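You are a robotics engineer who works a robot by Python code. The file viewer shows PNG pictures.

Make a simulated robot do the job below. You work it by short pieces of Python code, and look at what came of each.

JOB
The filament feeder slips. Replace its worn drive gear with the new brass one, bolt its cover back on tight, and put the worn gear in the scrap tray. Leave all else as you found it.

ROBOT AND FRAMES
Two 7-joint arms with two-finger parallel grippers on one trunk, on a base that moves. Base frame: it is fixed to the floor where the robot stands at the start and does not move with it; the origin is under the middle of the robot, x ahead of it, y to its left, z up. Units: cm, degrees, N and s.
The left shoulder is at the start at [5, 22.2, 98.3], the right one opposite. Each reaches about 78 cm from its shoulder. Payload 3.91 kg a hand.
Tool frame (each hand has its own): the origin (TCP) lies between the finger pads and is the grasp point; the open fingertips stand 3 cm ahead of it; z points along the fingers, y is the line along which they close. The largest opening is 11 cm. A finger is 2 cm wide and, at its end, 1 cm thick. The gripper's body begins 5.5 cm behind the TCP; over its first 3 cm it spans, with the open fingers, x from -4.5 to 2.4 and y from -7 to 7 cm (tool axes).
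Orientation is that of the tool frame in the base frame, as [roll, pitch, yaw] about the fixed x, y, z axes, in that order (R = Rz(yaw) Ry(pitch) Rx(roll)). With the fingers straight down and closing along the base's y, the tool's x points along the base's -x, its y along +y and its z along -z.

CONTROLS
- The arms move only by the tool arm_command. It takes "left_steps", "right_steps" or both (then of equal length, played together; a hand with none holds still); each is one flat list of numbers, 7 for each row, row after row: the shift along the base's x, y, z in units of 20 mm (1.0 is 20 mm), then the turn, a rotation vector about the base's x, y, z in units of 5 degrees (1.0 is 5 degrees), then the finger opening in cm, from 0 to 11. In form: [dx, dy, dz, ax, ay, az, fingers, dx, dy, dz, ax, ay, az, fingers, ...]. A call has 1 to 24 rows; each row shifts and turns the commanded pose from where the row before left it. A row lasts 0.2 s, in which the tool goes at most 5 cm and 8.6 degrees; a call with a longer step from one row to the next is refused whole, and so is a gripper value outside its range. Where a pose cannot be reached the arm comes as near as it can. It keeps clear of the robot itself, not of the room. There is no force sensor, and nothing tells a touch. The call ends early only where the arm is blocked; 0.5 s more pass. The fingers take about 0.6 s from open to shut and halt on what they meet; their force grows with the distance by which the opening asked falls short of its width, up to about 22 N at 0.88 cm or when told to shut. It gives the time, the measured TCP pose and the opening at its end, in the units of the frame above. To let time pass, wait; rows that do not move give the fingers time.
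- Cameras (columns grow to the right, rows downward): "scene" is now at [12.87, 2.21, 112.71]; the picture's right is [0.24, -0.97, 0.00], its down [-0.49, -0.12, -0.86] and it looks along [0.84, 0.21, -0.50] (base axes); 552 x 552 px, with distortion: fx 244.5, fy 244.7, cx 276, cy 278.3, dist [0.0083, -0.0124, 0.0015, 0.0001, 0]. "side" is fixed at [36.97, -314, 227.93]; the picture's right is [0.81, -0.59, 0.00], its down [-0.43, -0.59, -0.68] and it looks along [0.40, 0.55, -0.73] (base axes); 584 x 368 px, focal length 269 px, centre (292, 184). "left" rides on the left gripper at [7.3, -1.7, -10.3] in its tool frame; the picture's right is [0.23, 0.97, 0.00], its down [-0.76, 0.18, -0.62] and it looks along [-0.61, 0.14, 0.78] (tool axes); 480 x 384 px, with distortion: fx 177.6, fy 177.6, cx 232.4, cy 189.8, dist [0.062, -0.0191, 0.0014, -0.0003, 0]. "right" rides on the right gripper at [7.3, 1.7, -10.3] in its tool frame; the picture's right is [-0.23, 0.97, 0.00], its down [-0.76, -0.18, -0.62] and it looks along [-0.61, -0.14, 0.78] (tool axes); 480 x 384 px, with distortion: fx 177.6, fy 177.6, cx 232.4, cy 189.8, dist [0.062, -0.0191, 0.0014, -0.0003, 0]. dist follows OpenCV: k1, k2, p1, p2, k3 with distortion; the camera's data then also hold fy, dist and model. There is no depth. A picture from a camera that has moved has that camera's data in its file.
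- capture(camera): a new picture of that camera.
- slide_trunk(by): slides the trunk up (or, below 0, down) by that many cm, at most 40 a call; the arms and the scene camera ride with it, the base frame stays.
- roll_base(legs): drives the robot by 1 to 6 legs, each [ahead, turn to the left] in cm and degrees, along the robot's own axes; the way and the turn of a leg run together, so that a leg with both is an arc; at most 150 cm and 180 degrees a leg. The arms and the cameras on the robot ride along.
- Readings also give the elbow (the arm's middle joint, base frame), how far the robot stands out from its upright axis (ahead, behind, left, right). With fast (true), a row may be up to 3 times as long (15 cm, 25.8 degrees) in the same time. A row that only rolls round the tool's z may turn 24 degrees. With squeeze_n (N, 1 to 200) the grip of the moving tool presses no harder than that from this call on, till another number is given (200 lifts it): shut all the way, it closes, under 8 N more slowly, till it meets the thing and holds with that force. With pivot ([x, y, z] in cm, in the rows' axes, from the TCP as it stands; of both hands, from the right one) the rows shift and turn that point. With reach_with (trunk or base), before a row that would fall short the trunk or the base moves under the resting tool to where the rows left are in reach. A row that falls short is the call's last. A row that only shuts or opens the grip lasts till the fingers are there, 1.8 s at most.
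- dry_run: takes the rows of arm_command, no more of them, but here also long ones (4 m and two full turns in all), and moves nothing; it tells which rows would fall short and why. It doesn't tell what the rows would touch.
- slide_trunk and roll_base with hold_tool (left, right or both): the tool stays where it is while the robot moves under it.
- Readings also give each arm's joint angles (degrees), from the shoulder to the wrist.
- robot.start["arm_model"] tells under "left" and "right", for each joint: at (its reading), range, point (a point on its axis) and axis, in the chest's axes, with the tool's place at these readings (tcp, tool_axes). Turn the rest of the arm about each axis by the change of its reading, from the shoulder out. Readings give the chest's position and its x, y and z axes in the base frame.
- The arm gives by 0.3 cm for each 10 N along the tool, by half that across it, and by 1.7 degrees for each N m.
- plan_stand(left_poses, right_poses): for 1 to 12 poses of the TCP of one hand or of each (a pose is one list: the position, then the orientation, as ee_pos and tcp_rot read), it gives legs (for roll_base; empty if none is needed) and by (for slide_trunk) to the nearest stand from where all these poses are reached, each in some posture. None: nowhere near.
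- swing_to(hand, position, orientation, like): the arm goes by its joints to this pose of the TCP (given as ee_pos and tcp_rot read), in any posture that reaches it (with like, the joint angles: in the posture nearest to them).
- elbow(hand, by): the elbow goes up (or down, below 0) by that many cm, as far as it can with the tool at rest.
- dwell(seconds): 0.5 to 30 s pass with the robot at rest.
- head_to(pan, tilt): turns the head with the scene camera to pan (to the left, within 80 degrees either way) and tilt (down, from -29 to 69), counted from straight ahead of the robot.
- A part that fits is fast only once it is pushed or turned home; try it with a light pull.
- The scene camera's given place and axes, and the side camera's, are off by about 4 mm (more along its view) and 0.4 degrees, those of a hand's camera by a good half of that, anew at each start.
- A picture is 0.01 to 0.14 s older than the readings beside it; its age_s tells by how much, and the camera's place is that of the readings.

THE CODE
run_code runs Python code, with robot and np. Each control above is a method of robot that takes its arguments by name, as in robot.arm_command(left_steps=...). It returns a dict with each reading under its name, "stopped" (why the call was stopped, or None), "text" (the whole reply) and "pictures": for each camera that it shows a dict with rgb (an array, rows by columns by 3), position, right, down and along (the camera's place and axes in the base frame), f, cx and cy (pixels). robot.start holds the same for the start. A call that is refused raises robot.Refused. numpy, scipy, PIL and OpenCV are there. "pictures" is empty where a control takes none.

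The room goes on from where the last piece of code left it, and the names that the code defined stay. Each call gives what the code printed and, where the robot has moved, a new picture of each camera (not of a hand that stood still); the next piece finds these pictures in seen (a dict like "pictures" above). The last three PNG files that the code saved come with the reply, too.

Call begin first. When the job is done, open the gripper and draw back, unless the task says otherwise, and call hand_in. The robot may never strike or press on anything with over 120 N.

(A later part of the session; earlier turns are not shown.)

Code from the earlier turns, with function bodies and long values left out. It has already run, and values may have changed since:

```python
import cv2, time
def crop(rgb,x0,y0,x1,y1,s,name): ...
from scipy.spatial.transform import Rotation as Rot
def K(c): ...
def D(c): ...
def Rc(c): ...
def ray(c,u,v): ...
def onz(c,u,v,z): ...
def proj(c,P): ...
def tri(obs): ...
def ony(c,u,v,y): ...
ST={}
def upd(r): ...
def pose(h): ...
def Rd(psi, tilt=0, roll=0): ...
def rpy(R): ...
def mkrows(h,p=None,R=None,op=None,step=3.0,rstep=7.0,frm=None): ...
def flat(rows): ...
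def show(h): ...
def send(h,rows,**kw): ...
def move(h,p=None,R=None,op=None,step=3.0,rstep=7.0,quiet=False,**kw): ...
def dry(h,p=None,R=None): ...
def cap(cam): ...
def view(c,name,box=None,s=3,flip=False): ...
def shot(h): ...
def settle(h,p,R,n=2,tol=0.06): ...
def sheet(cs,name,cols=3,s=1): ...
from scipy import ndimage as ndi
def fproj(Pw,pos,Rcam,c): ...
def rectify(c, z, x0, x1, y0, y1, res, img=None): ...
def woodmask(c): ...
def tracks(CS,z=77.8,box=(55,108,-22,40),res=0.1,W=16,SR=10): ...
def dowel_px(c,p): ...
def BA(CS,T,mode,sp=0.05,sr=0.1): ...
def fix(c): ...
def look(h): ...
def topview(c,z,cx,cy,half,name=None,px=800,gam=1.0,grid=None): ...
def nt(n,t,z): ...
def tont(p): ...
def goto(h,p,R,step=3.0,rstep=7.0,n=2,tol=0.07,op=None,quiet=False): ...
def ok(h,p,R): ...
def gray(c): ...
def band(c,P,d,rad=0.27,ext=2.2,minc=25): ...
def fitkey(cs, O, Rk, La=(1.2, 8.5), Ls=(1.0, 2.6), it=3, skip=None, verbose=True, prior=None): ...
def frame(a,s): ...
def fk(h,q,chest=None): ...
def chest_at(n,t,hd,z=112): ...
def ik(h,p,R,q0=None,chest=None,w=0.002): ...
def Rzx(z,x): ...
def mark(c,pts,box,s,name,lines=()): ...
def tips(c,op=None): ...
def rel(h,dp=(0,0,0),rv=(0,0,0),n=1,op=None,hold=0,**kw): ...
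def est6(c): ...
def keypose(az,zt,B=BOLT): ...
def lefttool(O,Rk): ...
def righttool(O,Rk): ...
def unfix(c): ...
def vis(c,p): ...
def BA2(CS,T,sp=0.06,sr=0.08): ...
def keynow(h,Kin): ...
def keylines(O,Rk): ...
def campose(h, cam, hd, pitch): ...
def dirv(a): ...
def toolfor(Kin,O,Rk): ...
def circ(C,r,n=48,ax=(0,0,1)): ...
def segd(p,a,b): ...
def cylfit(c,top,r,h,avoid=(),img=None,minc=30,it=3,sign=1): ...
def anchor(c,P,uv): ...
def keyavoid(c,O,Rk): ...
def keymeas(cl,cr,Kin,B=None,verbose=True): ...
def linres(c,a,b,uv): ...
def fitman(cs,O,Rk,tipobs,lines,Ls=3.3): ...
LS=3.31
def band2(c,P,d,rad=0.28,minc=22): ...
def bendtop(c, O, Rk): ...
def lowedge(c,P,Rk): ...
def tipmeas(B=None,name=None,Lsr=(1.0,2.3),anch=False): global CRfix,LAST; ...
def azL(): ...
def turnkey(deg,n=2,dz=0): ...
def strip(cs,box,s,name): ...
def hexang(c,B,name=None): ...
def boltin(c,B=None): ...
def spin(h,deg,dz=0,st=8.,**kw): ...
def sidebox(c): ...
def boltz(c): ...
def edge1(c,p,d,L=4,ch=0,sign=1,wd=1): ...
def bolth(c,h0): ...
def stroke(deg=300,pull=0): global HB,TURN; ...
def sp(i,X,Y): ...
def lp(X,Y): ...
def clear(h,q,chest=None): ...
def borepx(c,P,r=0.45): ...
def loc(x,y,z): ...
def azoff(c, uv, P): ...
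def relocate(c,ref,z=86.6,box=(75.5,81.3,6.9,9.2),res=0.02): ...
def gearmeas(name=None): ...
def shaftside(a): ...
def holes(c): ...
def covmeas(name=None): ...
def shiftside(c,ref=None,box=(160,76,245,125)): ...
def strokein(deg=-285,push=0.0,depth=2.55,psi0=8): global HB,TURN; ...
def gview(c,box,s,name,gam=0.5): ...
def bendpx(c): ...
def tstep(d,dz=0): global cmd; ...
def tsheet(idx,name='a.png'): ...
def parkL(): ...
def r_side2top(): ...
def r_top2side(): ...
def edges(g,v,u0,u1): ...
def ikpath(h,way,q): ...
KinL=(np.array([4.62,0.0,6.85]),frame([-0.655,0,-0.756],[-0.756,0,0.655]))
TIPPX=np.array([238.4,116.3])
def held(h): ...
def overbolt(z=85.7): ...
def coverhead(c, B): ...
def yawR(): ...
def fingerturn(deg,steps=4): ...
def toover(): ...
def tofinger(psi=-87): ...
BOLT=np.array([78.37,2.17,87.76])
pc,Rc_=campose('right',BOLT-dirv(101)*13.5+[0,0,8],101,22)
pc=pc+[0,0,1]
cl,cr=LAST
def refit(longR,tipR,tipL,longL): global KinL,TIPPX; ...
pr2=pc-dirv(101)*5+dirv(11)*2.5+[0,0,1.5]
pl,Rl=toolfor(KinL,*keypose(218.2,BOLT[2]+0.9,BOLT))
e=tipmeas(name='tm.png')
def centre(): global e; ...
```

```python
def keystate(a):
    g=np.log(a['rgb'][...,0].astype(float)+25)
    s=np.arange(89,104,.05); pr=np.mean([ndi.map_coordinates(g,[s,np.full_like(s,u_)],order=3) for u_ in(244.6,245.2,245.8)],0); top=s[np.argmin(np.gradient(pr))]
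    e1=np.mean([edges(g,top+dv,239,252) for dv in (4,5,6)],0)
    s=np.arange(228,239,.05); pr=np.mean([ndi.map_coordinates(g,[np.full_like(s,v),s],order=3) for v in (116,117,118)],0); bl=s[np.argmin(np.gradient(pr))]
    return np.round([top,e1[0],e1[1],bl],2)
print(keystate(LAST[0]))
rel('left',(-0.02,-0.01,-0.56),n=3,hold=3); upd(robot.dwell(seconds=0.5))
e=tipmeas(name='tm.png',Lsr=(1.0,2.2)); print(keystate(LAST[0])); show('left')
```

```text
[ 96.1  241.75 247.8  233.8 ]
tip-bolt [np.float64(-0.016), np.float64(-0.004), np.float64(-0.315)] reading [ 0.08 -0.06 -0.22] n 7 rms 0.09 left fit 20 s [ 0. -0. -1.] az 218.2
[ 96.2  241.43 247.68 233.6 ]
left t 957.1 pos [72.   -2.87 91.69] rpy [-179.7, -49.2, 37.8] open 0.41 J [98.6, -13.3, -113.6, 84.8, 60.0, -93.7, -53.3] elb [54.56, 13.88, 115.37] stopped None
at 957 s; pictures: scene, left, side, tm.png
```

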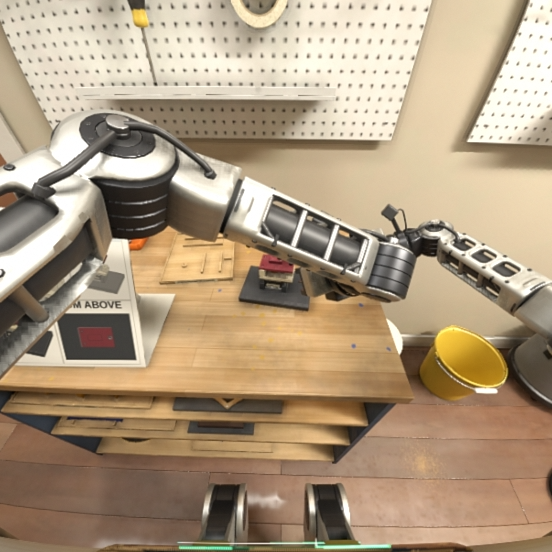

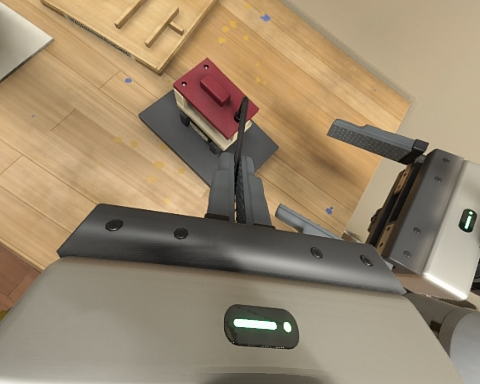

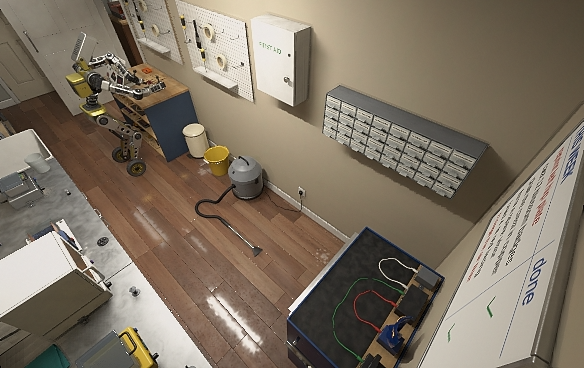

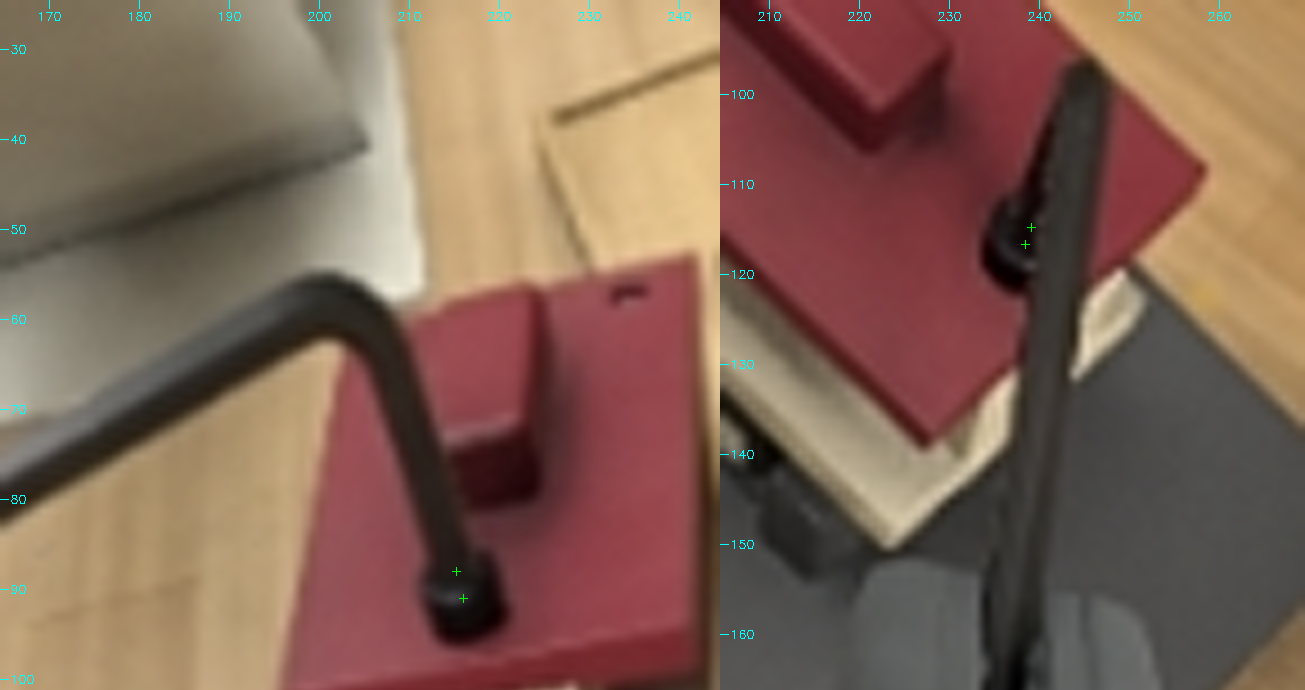

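```python
TS=[]; az0=218.22; cmd=0
def tstep(d,dz=0,dxy=(0,0)):
    global cmd
    p,R=pose('left'); tipv=R@(KinL[0]+LS*KinL[1][:,1])
    rel('left',(dxy[0],dxy[1],dz),(0,0,d),n=2,hold=3,pivot=list(tipv)); cmd+=d
    p,R=pose('left'); tip=p+R@(KinL[0]+LS*KinL[1][:,1])
    a,b=look('left'),look('right'); TS.append((cmd,azL(),a,b))
    print('az %.1f lag %+.2f'%(az0+cmd,azL()-az0-cmd),'tip',(tip-BOLT).round(2),'open',ST['left_opening'],'top/edges/bolt',keystate(a),ST['stopped']); held('left')
for i in range(9):
    tstep(-3,dz=-0.03 if i==0 else 0)
    if TS[-1][1]-az0-cmd>0.7: break
tsheet(range(0,len(TS),2))
```

```text
az 215.2 lag +0.15 tip [-0.01 -0.04 -0.3 ] open 0.41 top/edges/bolt [ 95.9  241.48 247.62 233.55] None
az 212.2 lag -0.10 tip [ 0.11 -0.09 -0.22] open 0.41 top/edges/bolt [ 95.8  241.33 247.65 233.5 ] None
az 209.2 lag +0.27 tip [ 0.01 -0.04 -0.22] open 0.41 top/edges/bolt [ 96.15 240.4  247.37 232.75] None
az 206.2 lag +0.80 tip [-0.04 -0.1  -0.16] open 0.41 top/edges/bolt [ 96.2  240.43 247.1  232.8 ] None
at 962 s; pictures: scene, left, side, a.png
```

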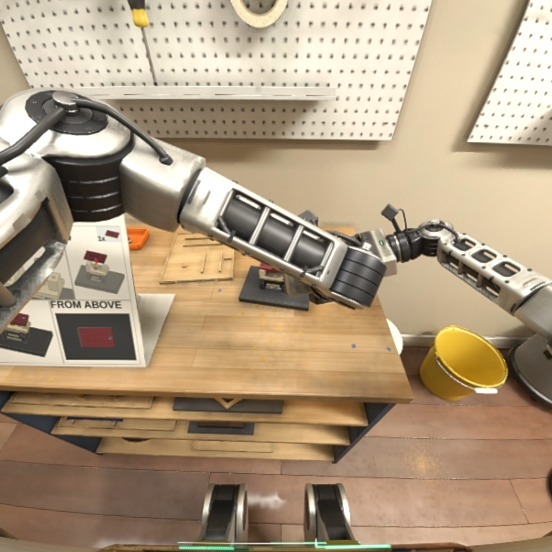

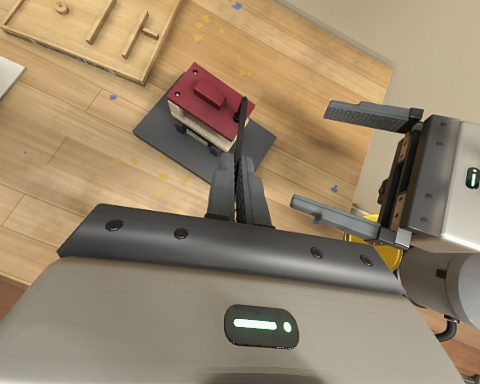

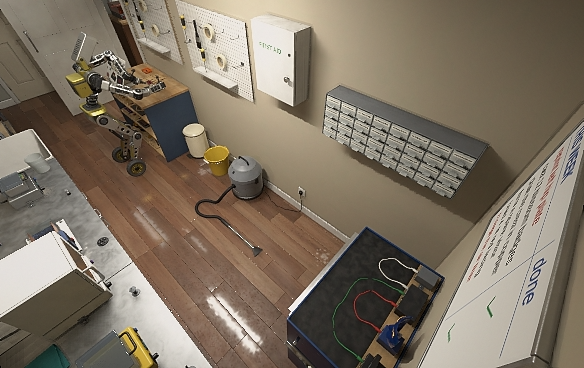

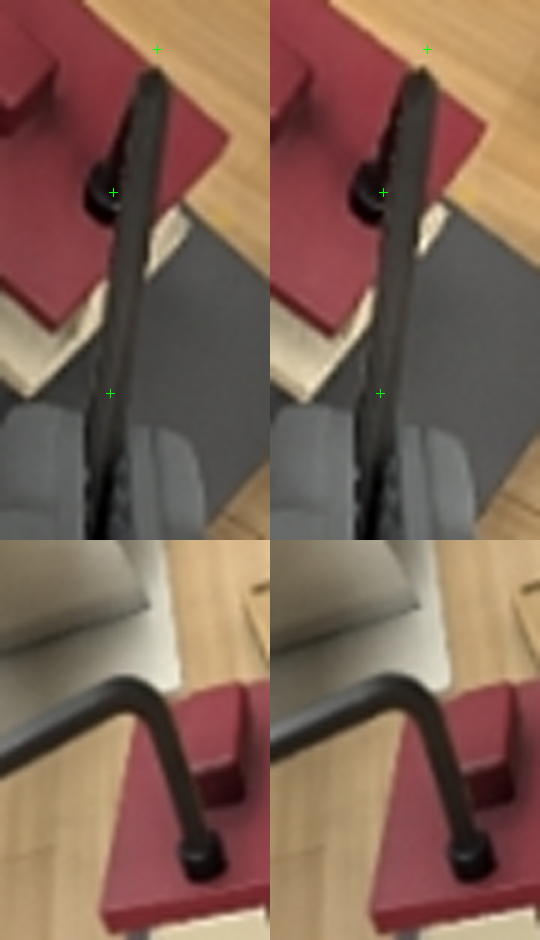

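```python
def feederpx(c,ref):
    # shift of the base plate's corners against the bench in the right picture
    out=[]
    for box in ((180,165,205,190),(263,165,290,190),(250,78,282,100),(330,120,400,190)):
        x0,y0,x1,y1=box; A=gray(ref)[y0:y1,x0:x1].astype(np.float32); B=gray(c)[y0:y1,x0:x1].astype(np.float32)
        try:
            cc,W=cv2.findTransformECC(A,B,np.eye(2,3,dtype=np.float32),cv2.MOTION_TRANSLATION,(3,60,1e-5),None,3); out.append(W[:,2].round(1).tolist())
        except Exception: out.append(None)
    return [[round(x,1) for x in o] if o else None for o in out]
print([feederpx(t[3],TS[0][3]) for t in TS[1:]])
for i in range(4):
    tstep(-1.5); print('    feeder',feederpx(TS[-1][3],TS[0][3]),'cover %.1f'%coverhead(TS[-1][2],BOLT))
    if TS[-1][1]-az0-cmd>1.5: break
tsheet(range(len(TS)-5,len(TS)))
```

```text
[[[-0.0, -0.0], [-0.0, 0.1], [-0.0, -0.0], [-0.0, -0.0]], [[-0.1, -0.1], [-0.4, 0.1], [-0.1, -0.0], [-0.1, -0.0]], [[-0.1, -0.2], [-0.3, 0.1], [-0.0, -0.1], [0.0, 0.0]]]
az 204.7 lag +0.18 tip [ 0.01 -0.13 -0.19] open 0.41 top/edges/bolt [ 96.25 240.4  247.28 232.9 ] None
    feeder [[-0.3, -0.6], [-0.3, -0.6], [-0.3, -0.4], [0.0, -0.0]] cover 3.3
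az 203.2 lag -0.15 tip [ 0.1  -0.02 -0.16] open 0.41 top/edges/bolt [ 96.35 240.45 247.42 233.15] None
    feeder [[-0.2, -0.5], [-0.3, -0.4], [-0.2, -0.3], [-0.0, -0.0]] cover 3.3
az 201.7 lag +0.50 tip [ 0.   -0.14 -0.2 ] open 0.41 top/edges/bolt [ 96.4  240.38 247.38 233.15] None
    feeder [[-0.2, -0.5], [-0.1, -0.3], [-0.1, -0.3], [0.0, 0.0]] cover 3.5
az 200.2 lag -0.12 tip [ 0.05 -0.04 -0.25] open 0.41 top/edges/bolt [ 96.3  240.42 247.32 233.15] None
    feeder [[-0.2, -0.5], [-0.2, -0.3], [-0.2, -0.3], [-0.0, -0.0]] cover 3.6
at 966 s; pictures: scene, left, side, a.png
```

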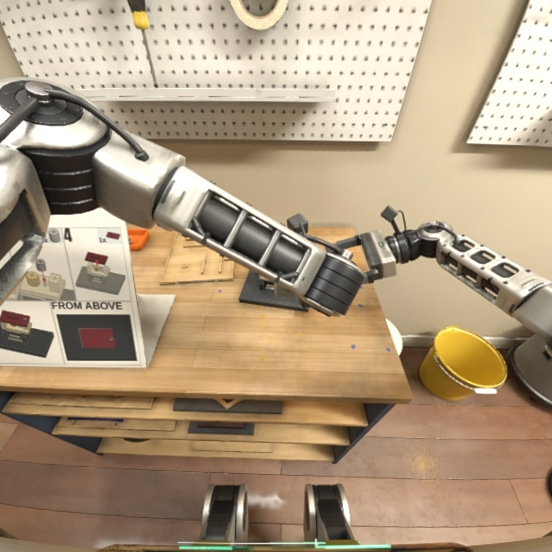

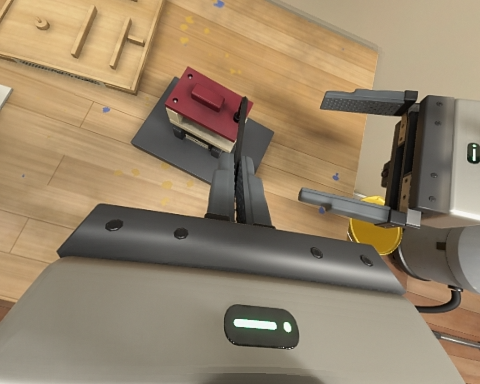

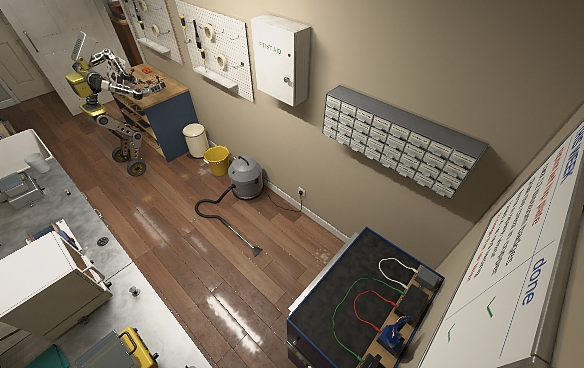

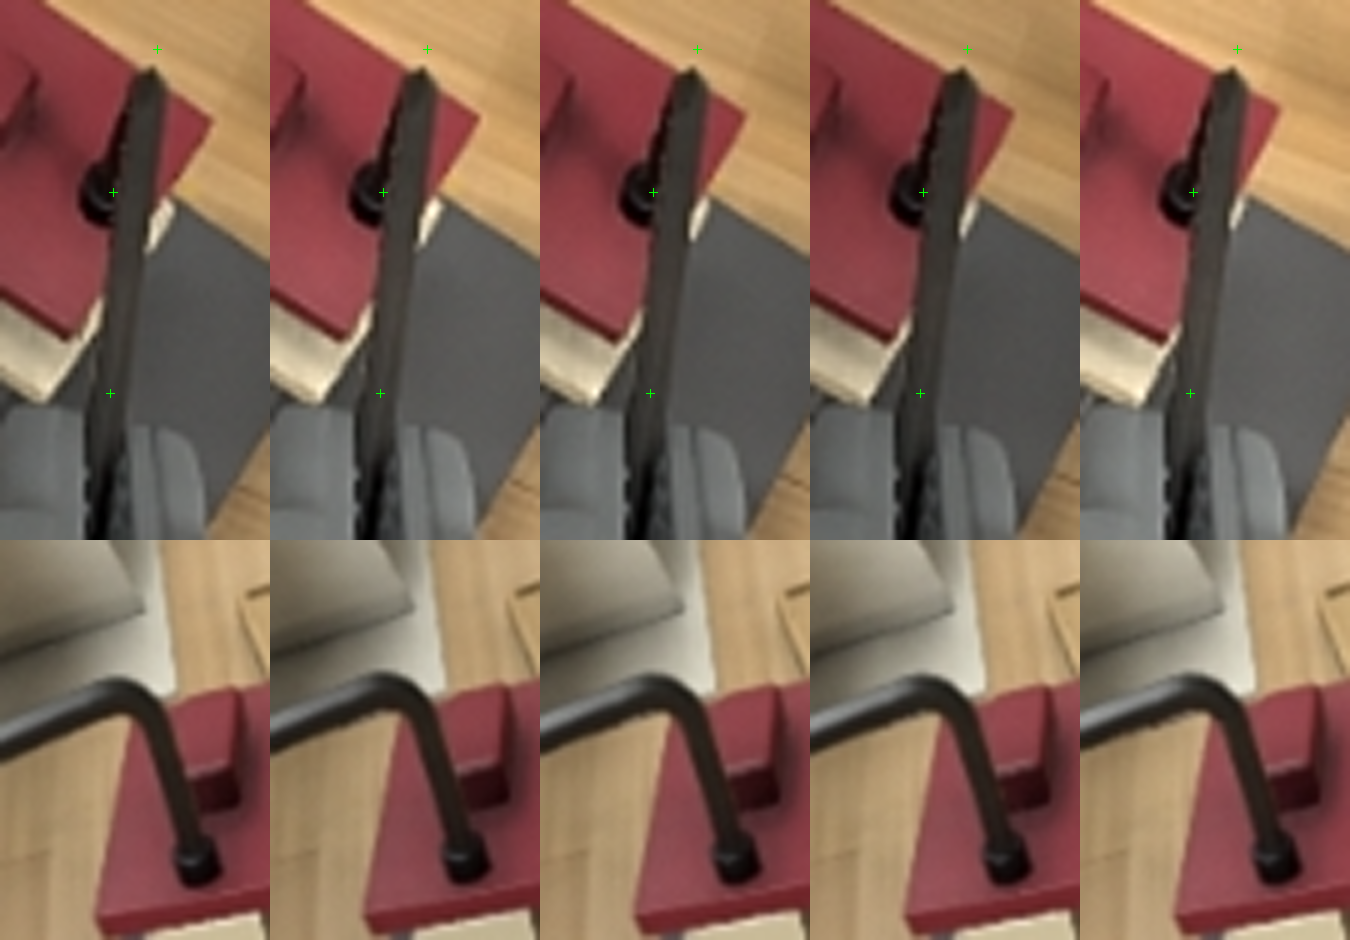

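```python
for i in range(6):
    tstep(-1.5); print('    feeder',feederpx(TS[-1][3],TS[0][3]))
    if TS[-1][1]-az0-cmd>1.2: break
tsheet(range(len(TS)-6,len(TS)))
```

```text
az 198.7 lag -0.20 tip [-0.05 -0.11 -0.33] open 0.41 top/edges/bolt [ 96.3  240.42 247.37 233.2 ] None
    feeder [[-0.4, -0.8], [-0.4, -0.5], [-0.2, -0.4], [-0.1, -0.1]]
az 197.2 lag +0.08 tip [ 0.05 -0.03 -0.22] open 0.41 top/edges/bolt [ 96.35 240.47 247.33 233.2 ] None
    feeder [[-0.2, -0.7], [0.0, -0.3], [-0.0, -0.3], [-0.0, -0.0]]
az 195.7 lag -0.32 tip [ 0.11 -0.16 -0.11] open 0.41 top/edges/bolt [ 96.35 240.38 247.33 233.15] None
    feeder [[-0.3, -0.8], [-0.3, -0.5], [-0.2, -0.3], [-0.0, -0.0]]
az 194.2 lag +0.05 tip [-0.01 -0.12 -0.24] open 0.41 top/edges/bolt [ 96.25 240.28 247.1  232.9 ] None
    feeder [[-0.3, -0.7], [-0.0, -0.4], [-0.1, -0.3], [0.0, -0.0]]
az 192.7 lag +0.00 tip [-0.07 -0.15 -0.19] open 0.41 top/edges/bolt [ 96.35 240.4  248.35 233.05] None
    feeder [[-0.6, -0.7], [-0.2, -0.4], [-0.2, -0.3], [-0.1, -0.1]]
az 191.2 lag -0.20 tip [ 0.02 -0.13 -0.08] open 0.41 top/edges/bolt [ 96.4  240.37 249.45 232.9 ] None
    feeder [[-0.6, -0.7], [-0.2, -0.5], [-0.2, -0.3], [0.0, -0.0]]
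at 973 s; pictures: scene, left, side, a.png
```

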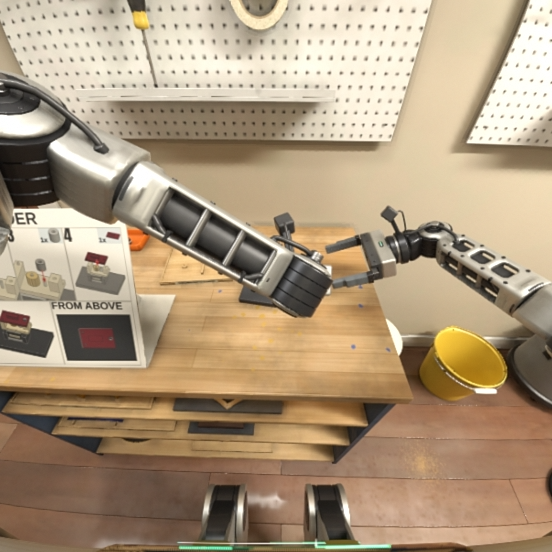

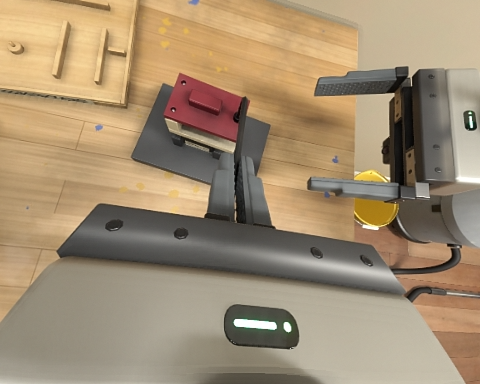

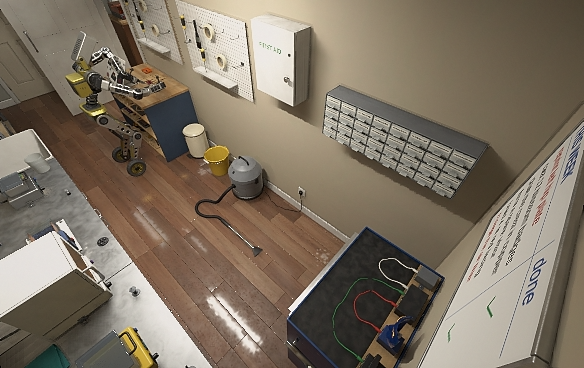

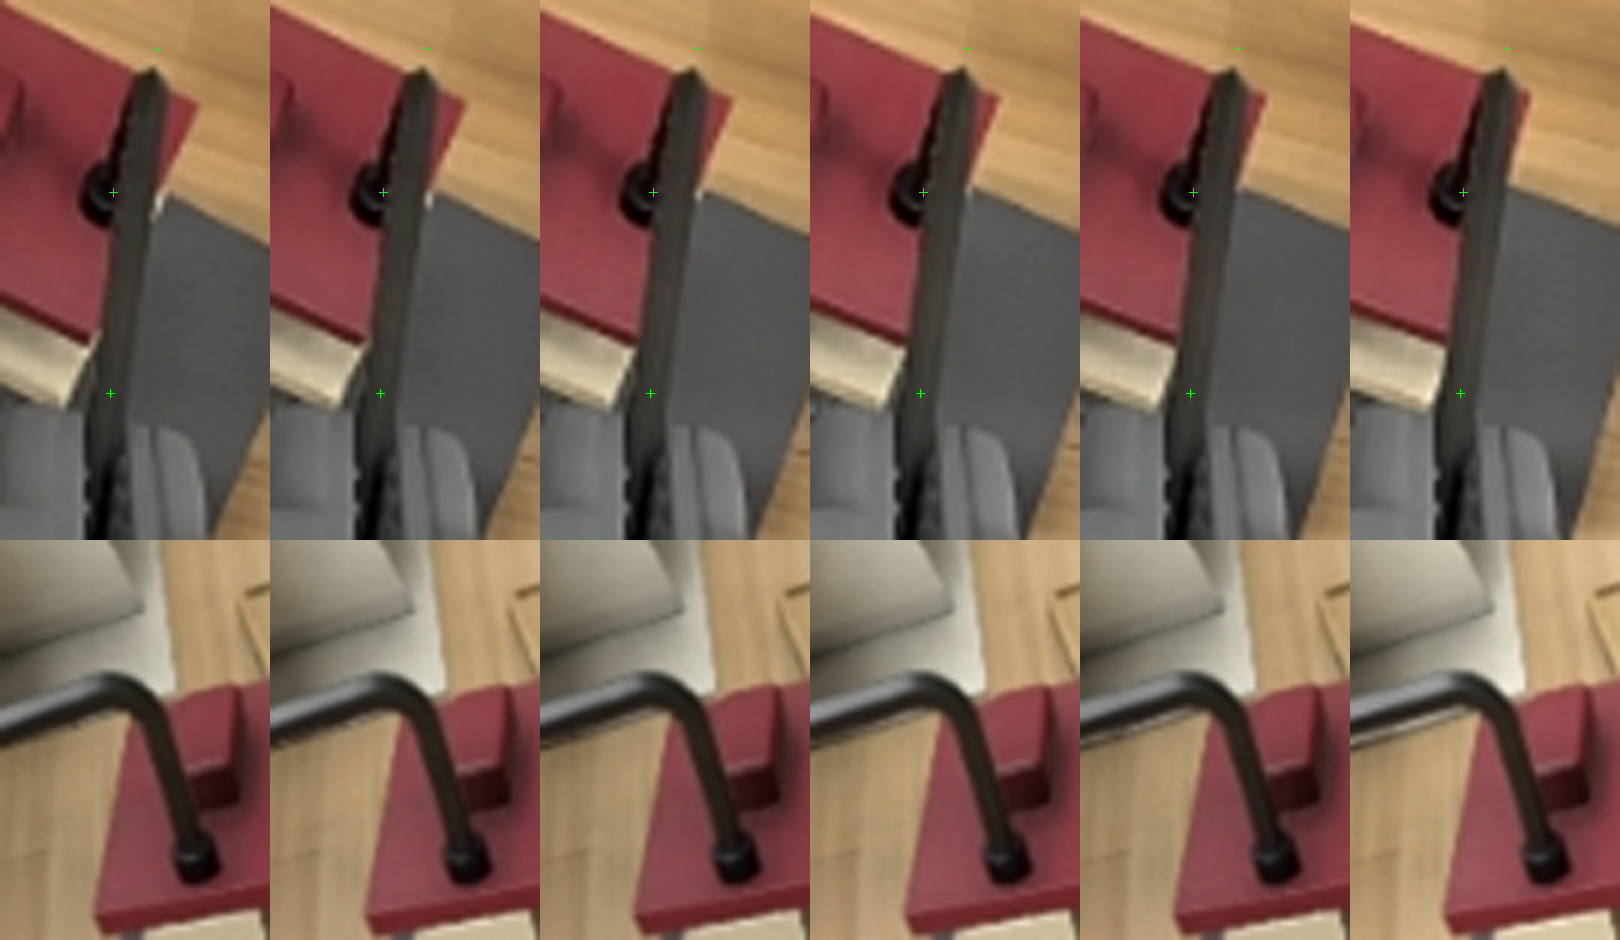

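```python
def keytopR(b):
    # row of the key's top edge near the bend in the right picture, relative to the bolt
    u,v=proj(b,BOLT+[0,0,3.0]); g=gray(b); best=[]
    for uu in (u-14,u-12,u-10):
        s=np.arange(v-22,v+6,.1); pr=ndi.map_coordinates(g,[s,np.full_like(s,uu)],order=3); best.append(s[np.argmin(np.gradient(pr))])
    return round(float(np.mean(best)),2)
LF=[]
def liftkey(steps=6,dz=0.12,lim=1.1):
    global LF
    a,b=look('left'),look('right'); t0=keystate(a)[0]; LF=[(0,0,a,b)]; print('start',keystate(a),keytopR(b))
    for i in range(steps):
        rel('left',(0,0,dz),n=1,hold=3); a,b=look('left'),look('right'); LF.append((0,0,a,b)); ks=keystate(a)
        print('lift %.2f'%(dz*(i+1)),'z',pose('left')[0][2],ks,keytopR(b),ST['left_opening'])
        if ks[0]-t0>lim: print('key lags: stop'); return False
    return True
def lsheet(name='a.png'):
    global TS
    T=TS; TS=LF; tsheet(range(max(0,len(LF)-7),len(LF)),name); TS=T
tstep(2.5); tstep(2.5)
okk=liftkey(); lsheet()
```

```text
az 193.7 lag -0.05 tip [ 0.06 -0.02 -0.12] open 0.41 top/edges/bolt [ 96.5  240.72 247.55 233.35] None
az 196.2 lag -0.33 tip [-0.   -0.17 -0.17] open 0.41 top/edges/bolt [ 96.5  240.83 247.57 233.35] None
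start [ 96.5  240.8  247.57 233.35] 57.8
lift 0.12 z 91.77 [ 96.5  241.23 247.58 233.4 ] 57.8 0.41
lift 0.24 z 91.82 [ 96.5  241.13 247.58 233.45] 57.56 0.41
lift 0.36 z 92.1 [ 96.6  241.47 247.6  233.4 ] 54.56 0.41
lift 0.48 z 92.07 [ 96.6  241.43 247.58 232.95] 50.61 0.41
lift 0.60 z 92.33 [ 96.6  241.32 247.62 232.75] 49.34 0.41
lift 0.72 z 92.27 [ 96.6  241.35 247.62 234.05] 47.98 0.41
at 980 s; pictures: scene, left, side, a.png
```

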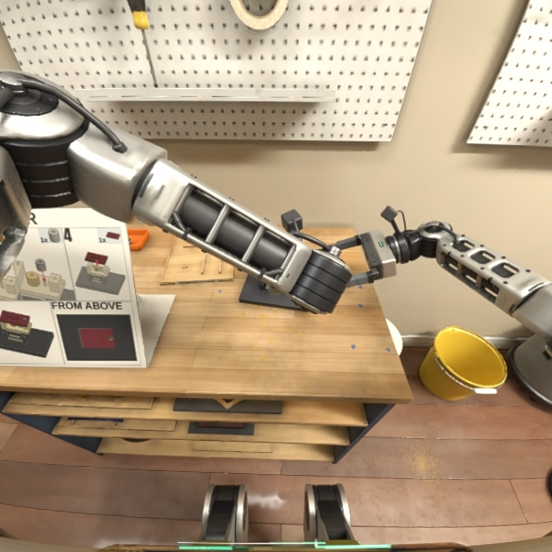

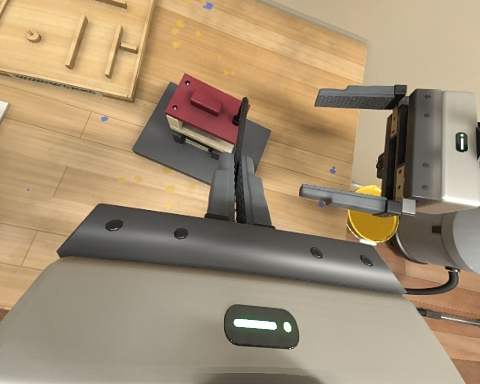

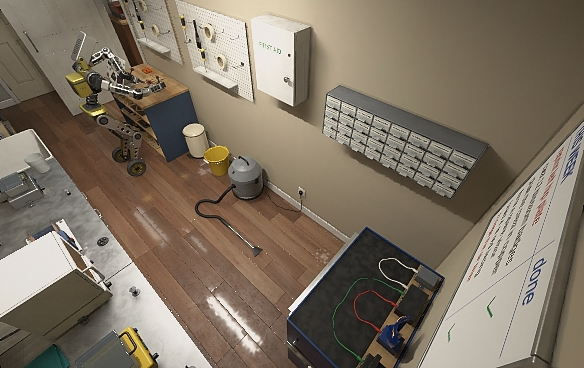

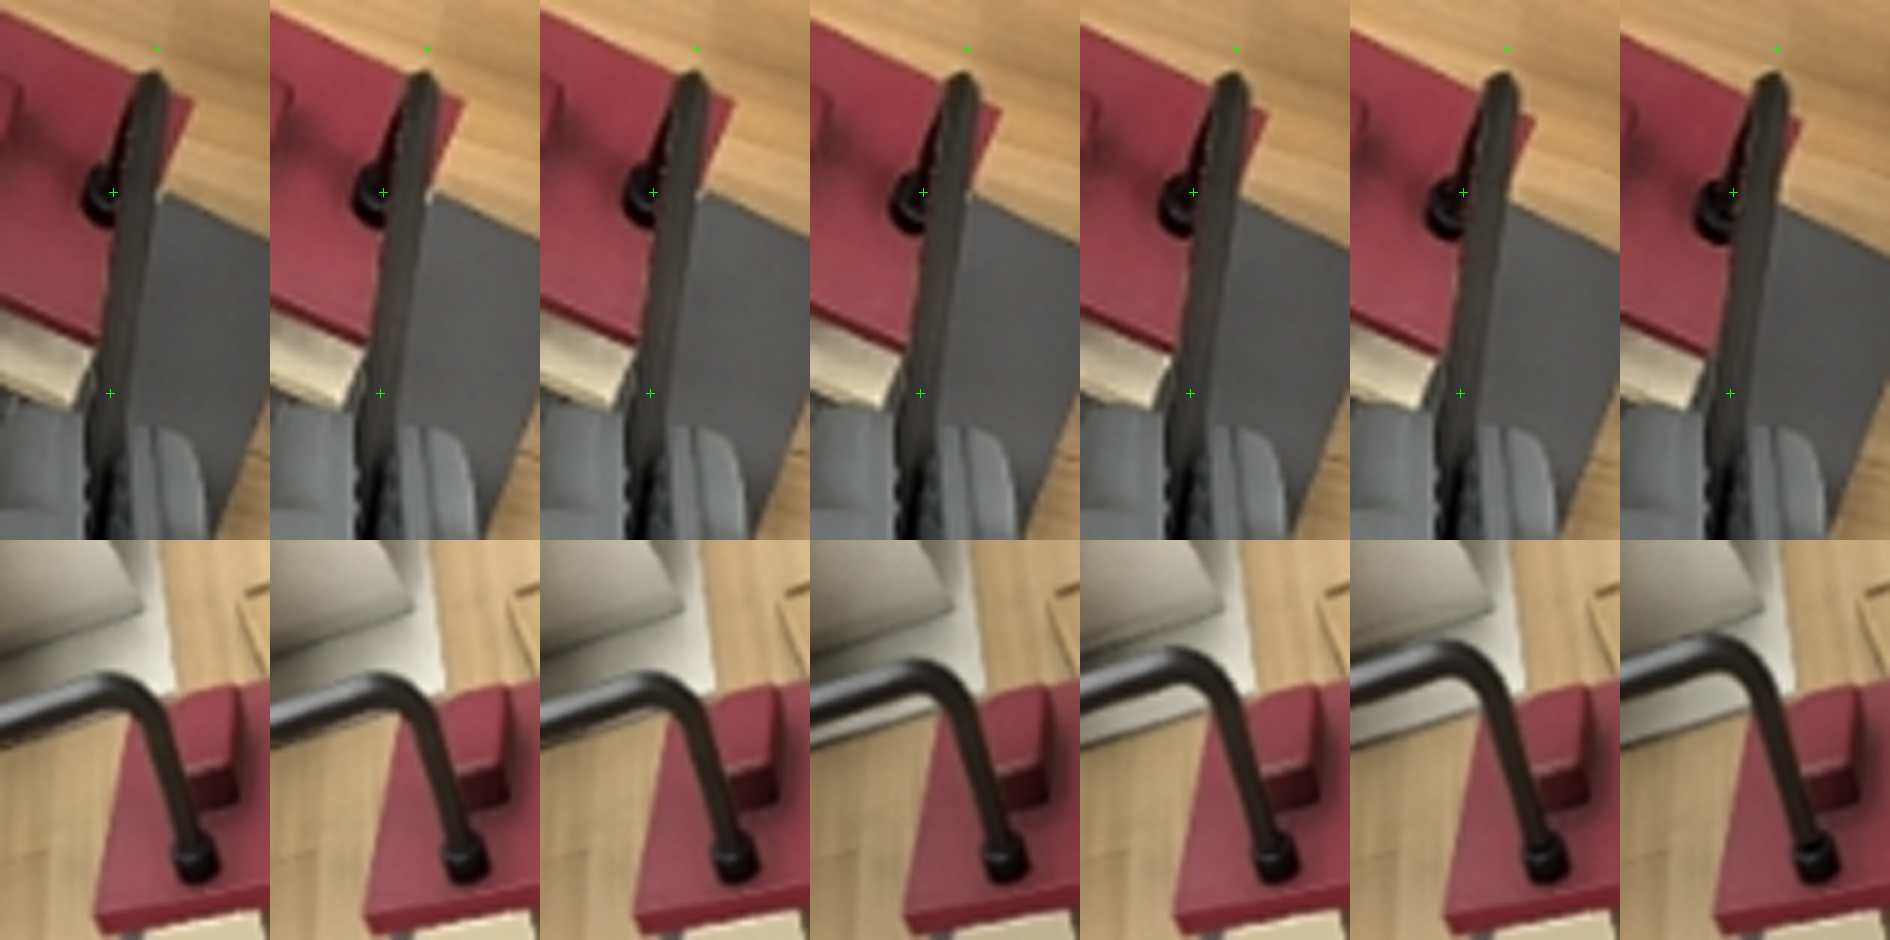

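```python
TS3=TS
def awayandlook():
    rel('left',(0,0,0.8),n=2,hold=2); ks=keystate(look('left')); print(ks); assert abs(ks[0]-keystate(LF[-1][2])[0])<0.8; held('left')
    rel('left',(0,0,4),n=3); held('left'); parkL(); held('left'); r_side2top()
    c=overbolt(); h=hexang(c,BOLT,'a.png'); ch=coverhead(c,BOLT); print('socket %.1f amp %.1f cover %.1f rel %.1f'%(h[0],h[1],ch,(h[0]-ch)%60),h[2]); return c
CT6=awayandlook()
```

```text
[ 96.6  241.23 247.62 236.45]
left t 983.7 pos [61.74 14.69 99.15] rpy [-179.1, -49.2, -6.0] open 0.41 J [123.4, 48.7, -126.5, 143.0, 40.5, -59.3, -85.9] elb [37.84, 40.76, 122.59] stopped None
   nt [63.43  2.09 99.15] elbow nt [ 45.21  32.4  122.59] err [ 0.28 -0.23  0.  ]
right t 992.3 pos [71.51  1.93 85.86] rpy [-179.8, 0.3, 15.1] open 10.99 J [84.5, 13.9, -96.1, 80.0, -93.7, 81.8, 64.6] elb [64.65, -25.62, 109.22] stopped None
   nt [ 70.46 -12.37  85.86] elbow nt [ 58.24 -37.99 109.22] err [ 0.05 -0.08  0.16]
socket 20.7 amp 2.5 cover 2.9 rel 17.8 [78.38  2.18]
at 993 s; pictures: scene, right, left, side, a.png
```

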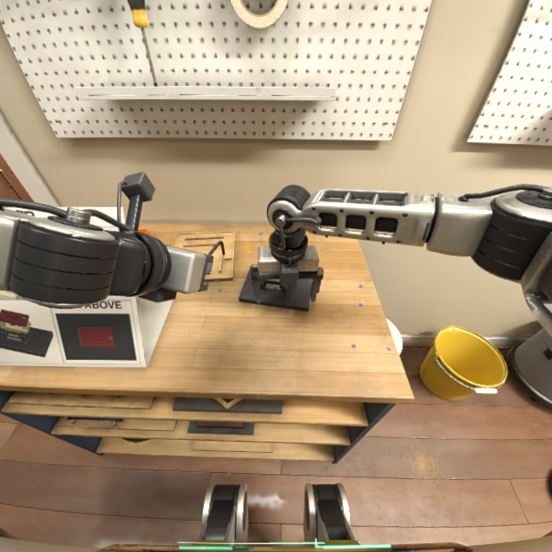

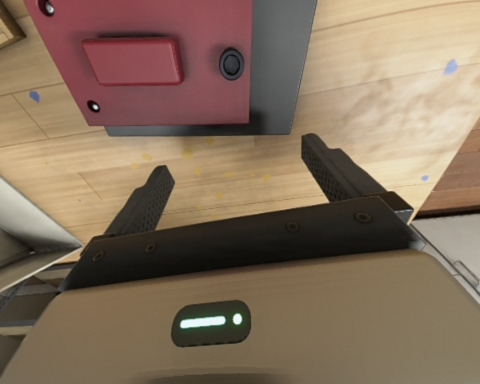

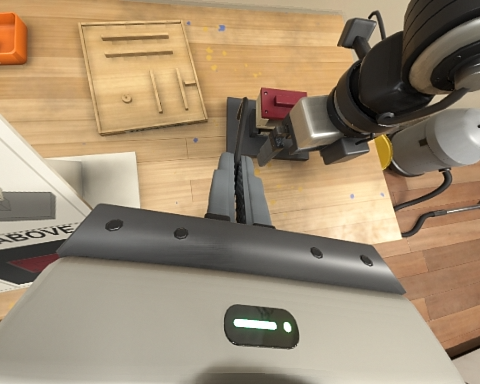

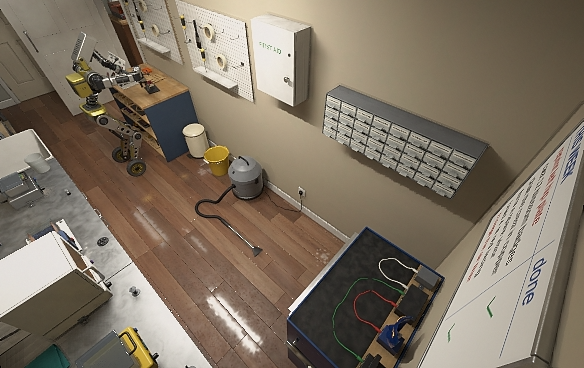

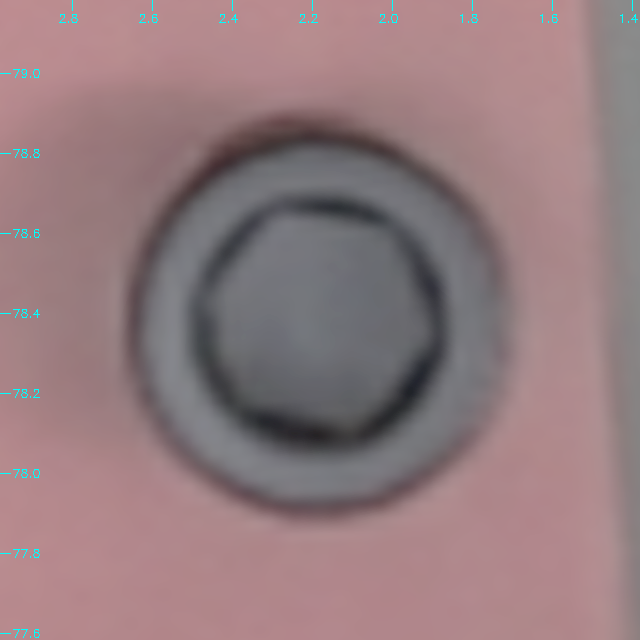

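```python
def setup(az,near=True):
    global e
    r_top2side(); goto('right',pc if near else pr2,Rc_,n=0,step=2,op=11,quiet=True)
    pl,Rl=toolfor(KinL,*keypose(min(az,195),BOLT[2]+6,BOLT)); assert ok('left',pl,Rl); goto('left',pl,Rl,n=0,quiet=True); held('left')
    pl,Rl=toolfor(KinL,*keypose(az,BOLT[2]+1.3,BOLT)); assert ok('left',pl,Rl); goto('left',pl,Rl,n=0,step=1.5,rstep=5); held('left')
    upd(robot.dwell(seconds=0.5)); e=tipmeas(name='tm.png'); print(keystate(LAST[0])); gview(LAST[0],(225,85,258,160),12,'b.png',0.6)
setup(200.7)
```

```text
left t 1003.7 pos [70.85 -0.67 93.31] rpy [-179.0, -49.4, 19.6] open 0.41 J [104.0, -2.5, -115.4, 102.5, 52.8, -84.0, -58.8] elb [54.0, 19.31, 118.85] stopped None
   nt [ 69.29 -14.78  93.31] elbow nt [ 56.77   8.16 118.85] err [ 0.12 -0.01  0.1 ]
tip-bolt [np.float64(0.099), np.float64(-0.067), np.float64(1.311)] reading [ 0.14 -0.02  1.45] n 7 rms 0.23 left fit 22 s [ 0.    0.01 -1.  ] az 200.5
[ 96.65 241.17 247.6  236.5 ]
at 1004 s; pictures: scene, right, left, side, tm.png, b.png
```

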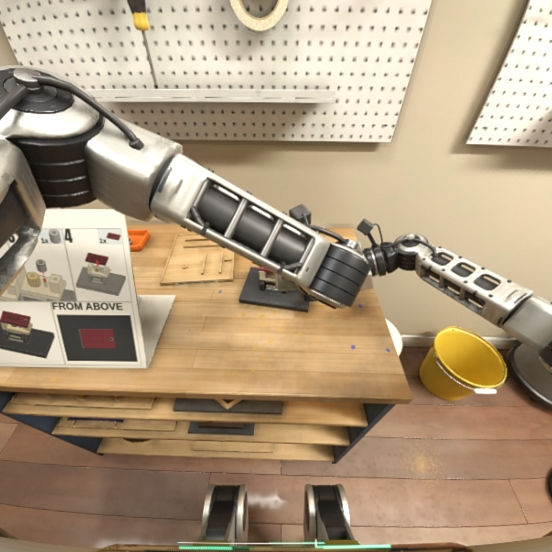

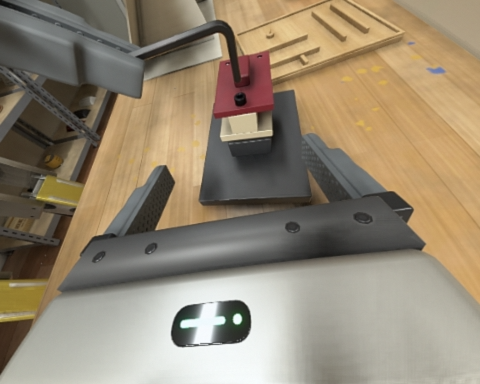

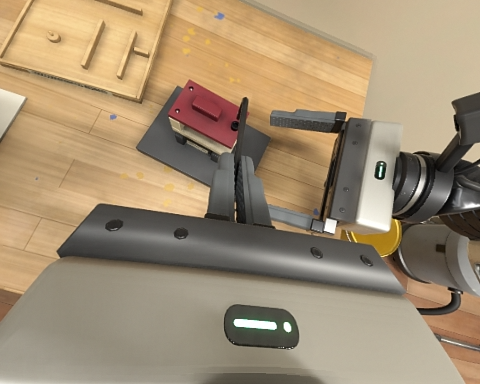

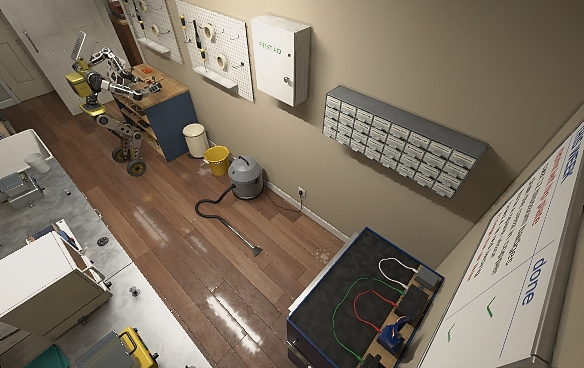

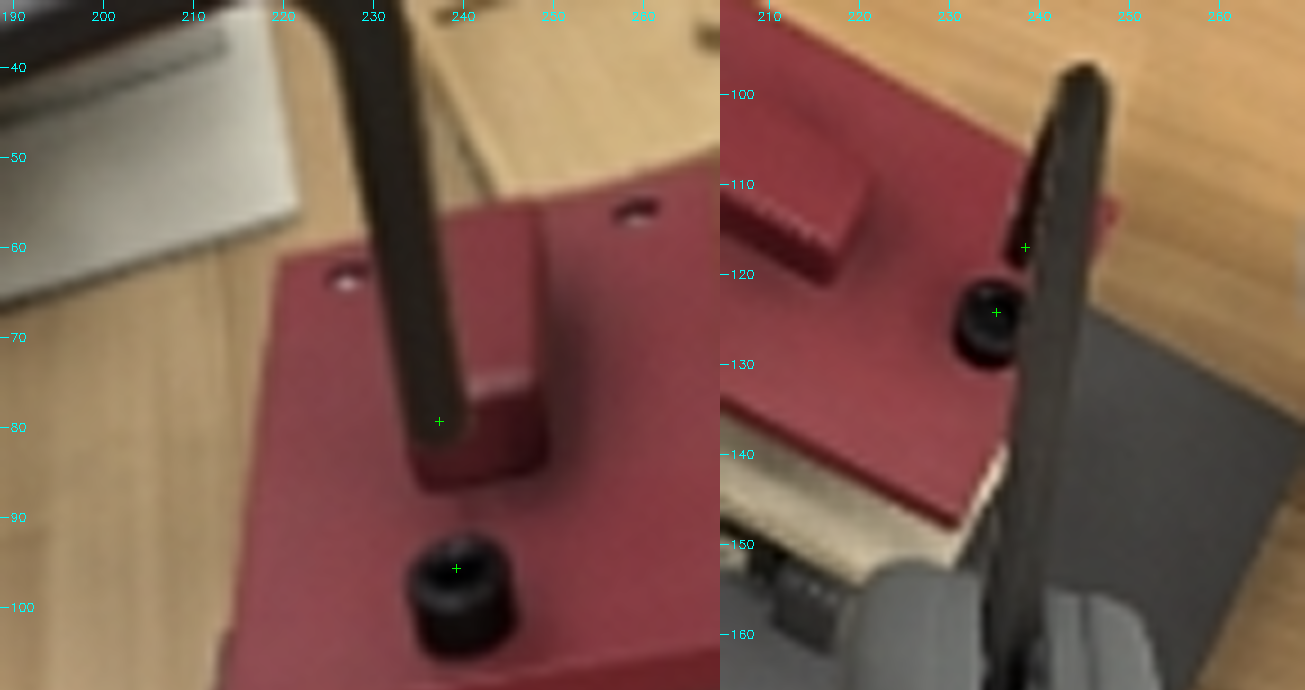

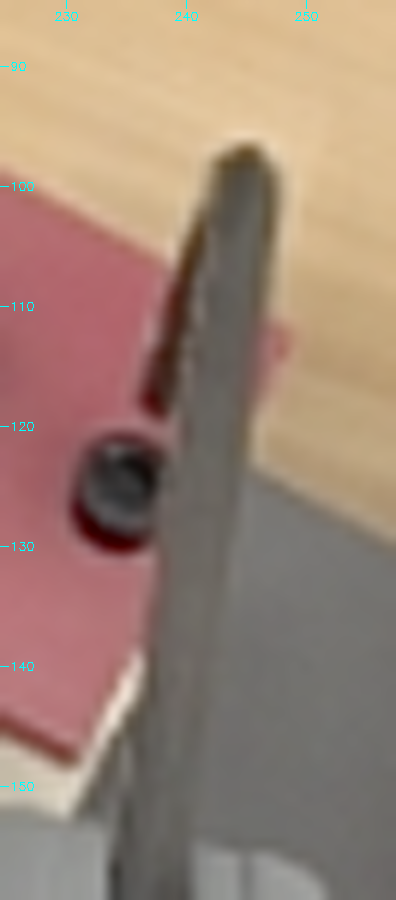

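```python
TIPPX=np.array([238.1,117.2]); e=tipmeas(); centre(); held('left')
assert np.hypot(e[0],e[1])<0.08
rel('left',(-e[0]*.5,-e[1]*.5,-0.33-e[2]),n=3,hold=3); upd(robot.dwell(seconds=0.5))
e=tipmeas(name='tm.png',Lsr=(1.0,2.2)); print(keystate(LAST[0])); show('left')
```

```text
tip-bolt [np.float64(0.09), np.float64(-0.039), np.float64(1.297)] reading [ 0.14 -0.02  1.45] n 7 rms 0.23 left fit 22 s [ 0.    0.01 -1.  ] az 200.5
tip-bolt [np.float64(-0.018), np.float64(0.101), np.float64(0.373)] reading [0.03 0.04 0.52] n 7 rms 0.13 left fit 18 s [ 0.    0.01 -1.  ] az 200.5
tip-bolt [np.float64(0.008), np.float64(0.003), np.float64(0.37)] reading [-0.03 -0.07  0.51] n 7 rms 0.12 left fit 20 s [ 0.    0.01 -1.  ] az 200.5
tip-bolt [np.float64(-0.005), np.float64(0.046), np.float64(-0.296)] reading [-0.03 -0.   -0.11] n 7 rms 0.17 left fit 19 s [ 0.    0.01 -1.  ] az 200.5
[ 96.65 241.43 247.62 233.55]
left t 1008.9 pos [70.68 -0.66 91.77] rpy [-179.0, -49.4, 19.6] open 0.41 J [102.3, -3.0, -116.9, 102.1, 51.0, -83.6, -57.5] elb [53.93, 19.26, 117.7] stopped None
at 1009 s; pictures: scene, left, side, tm.png
```

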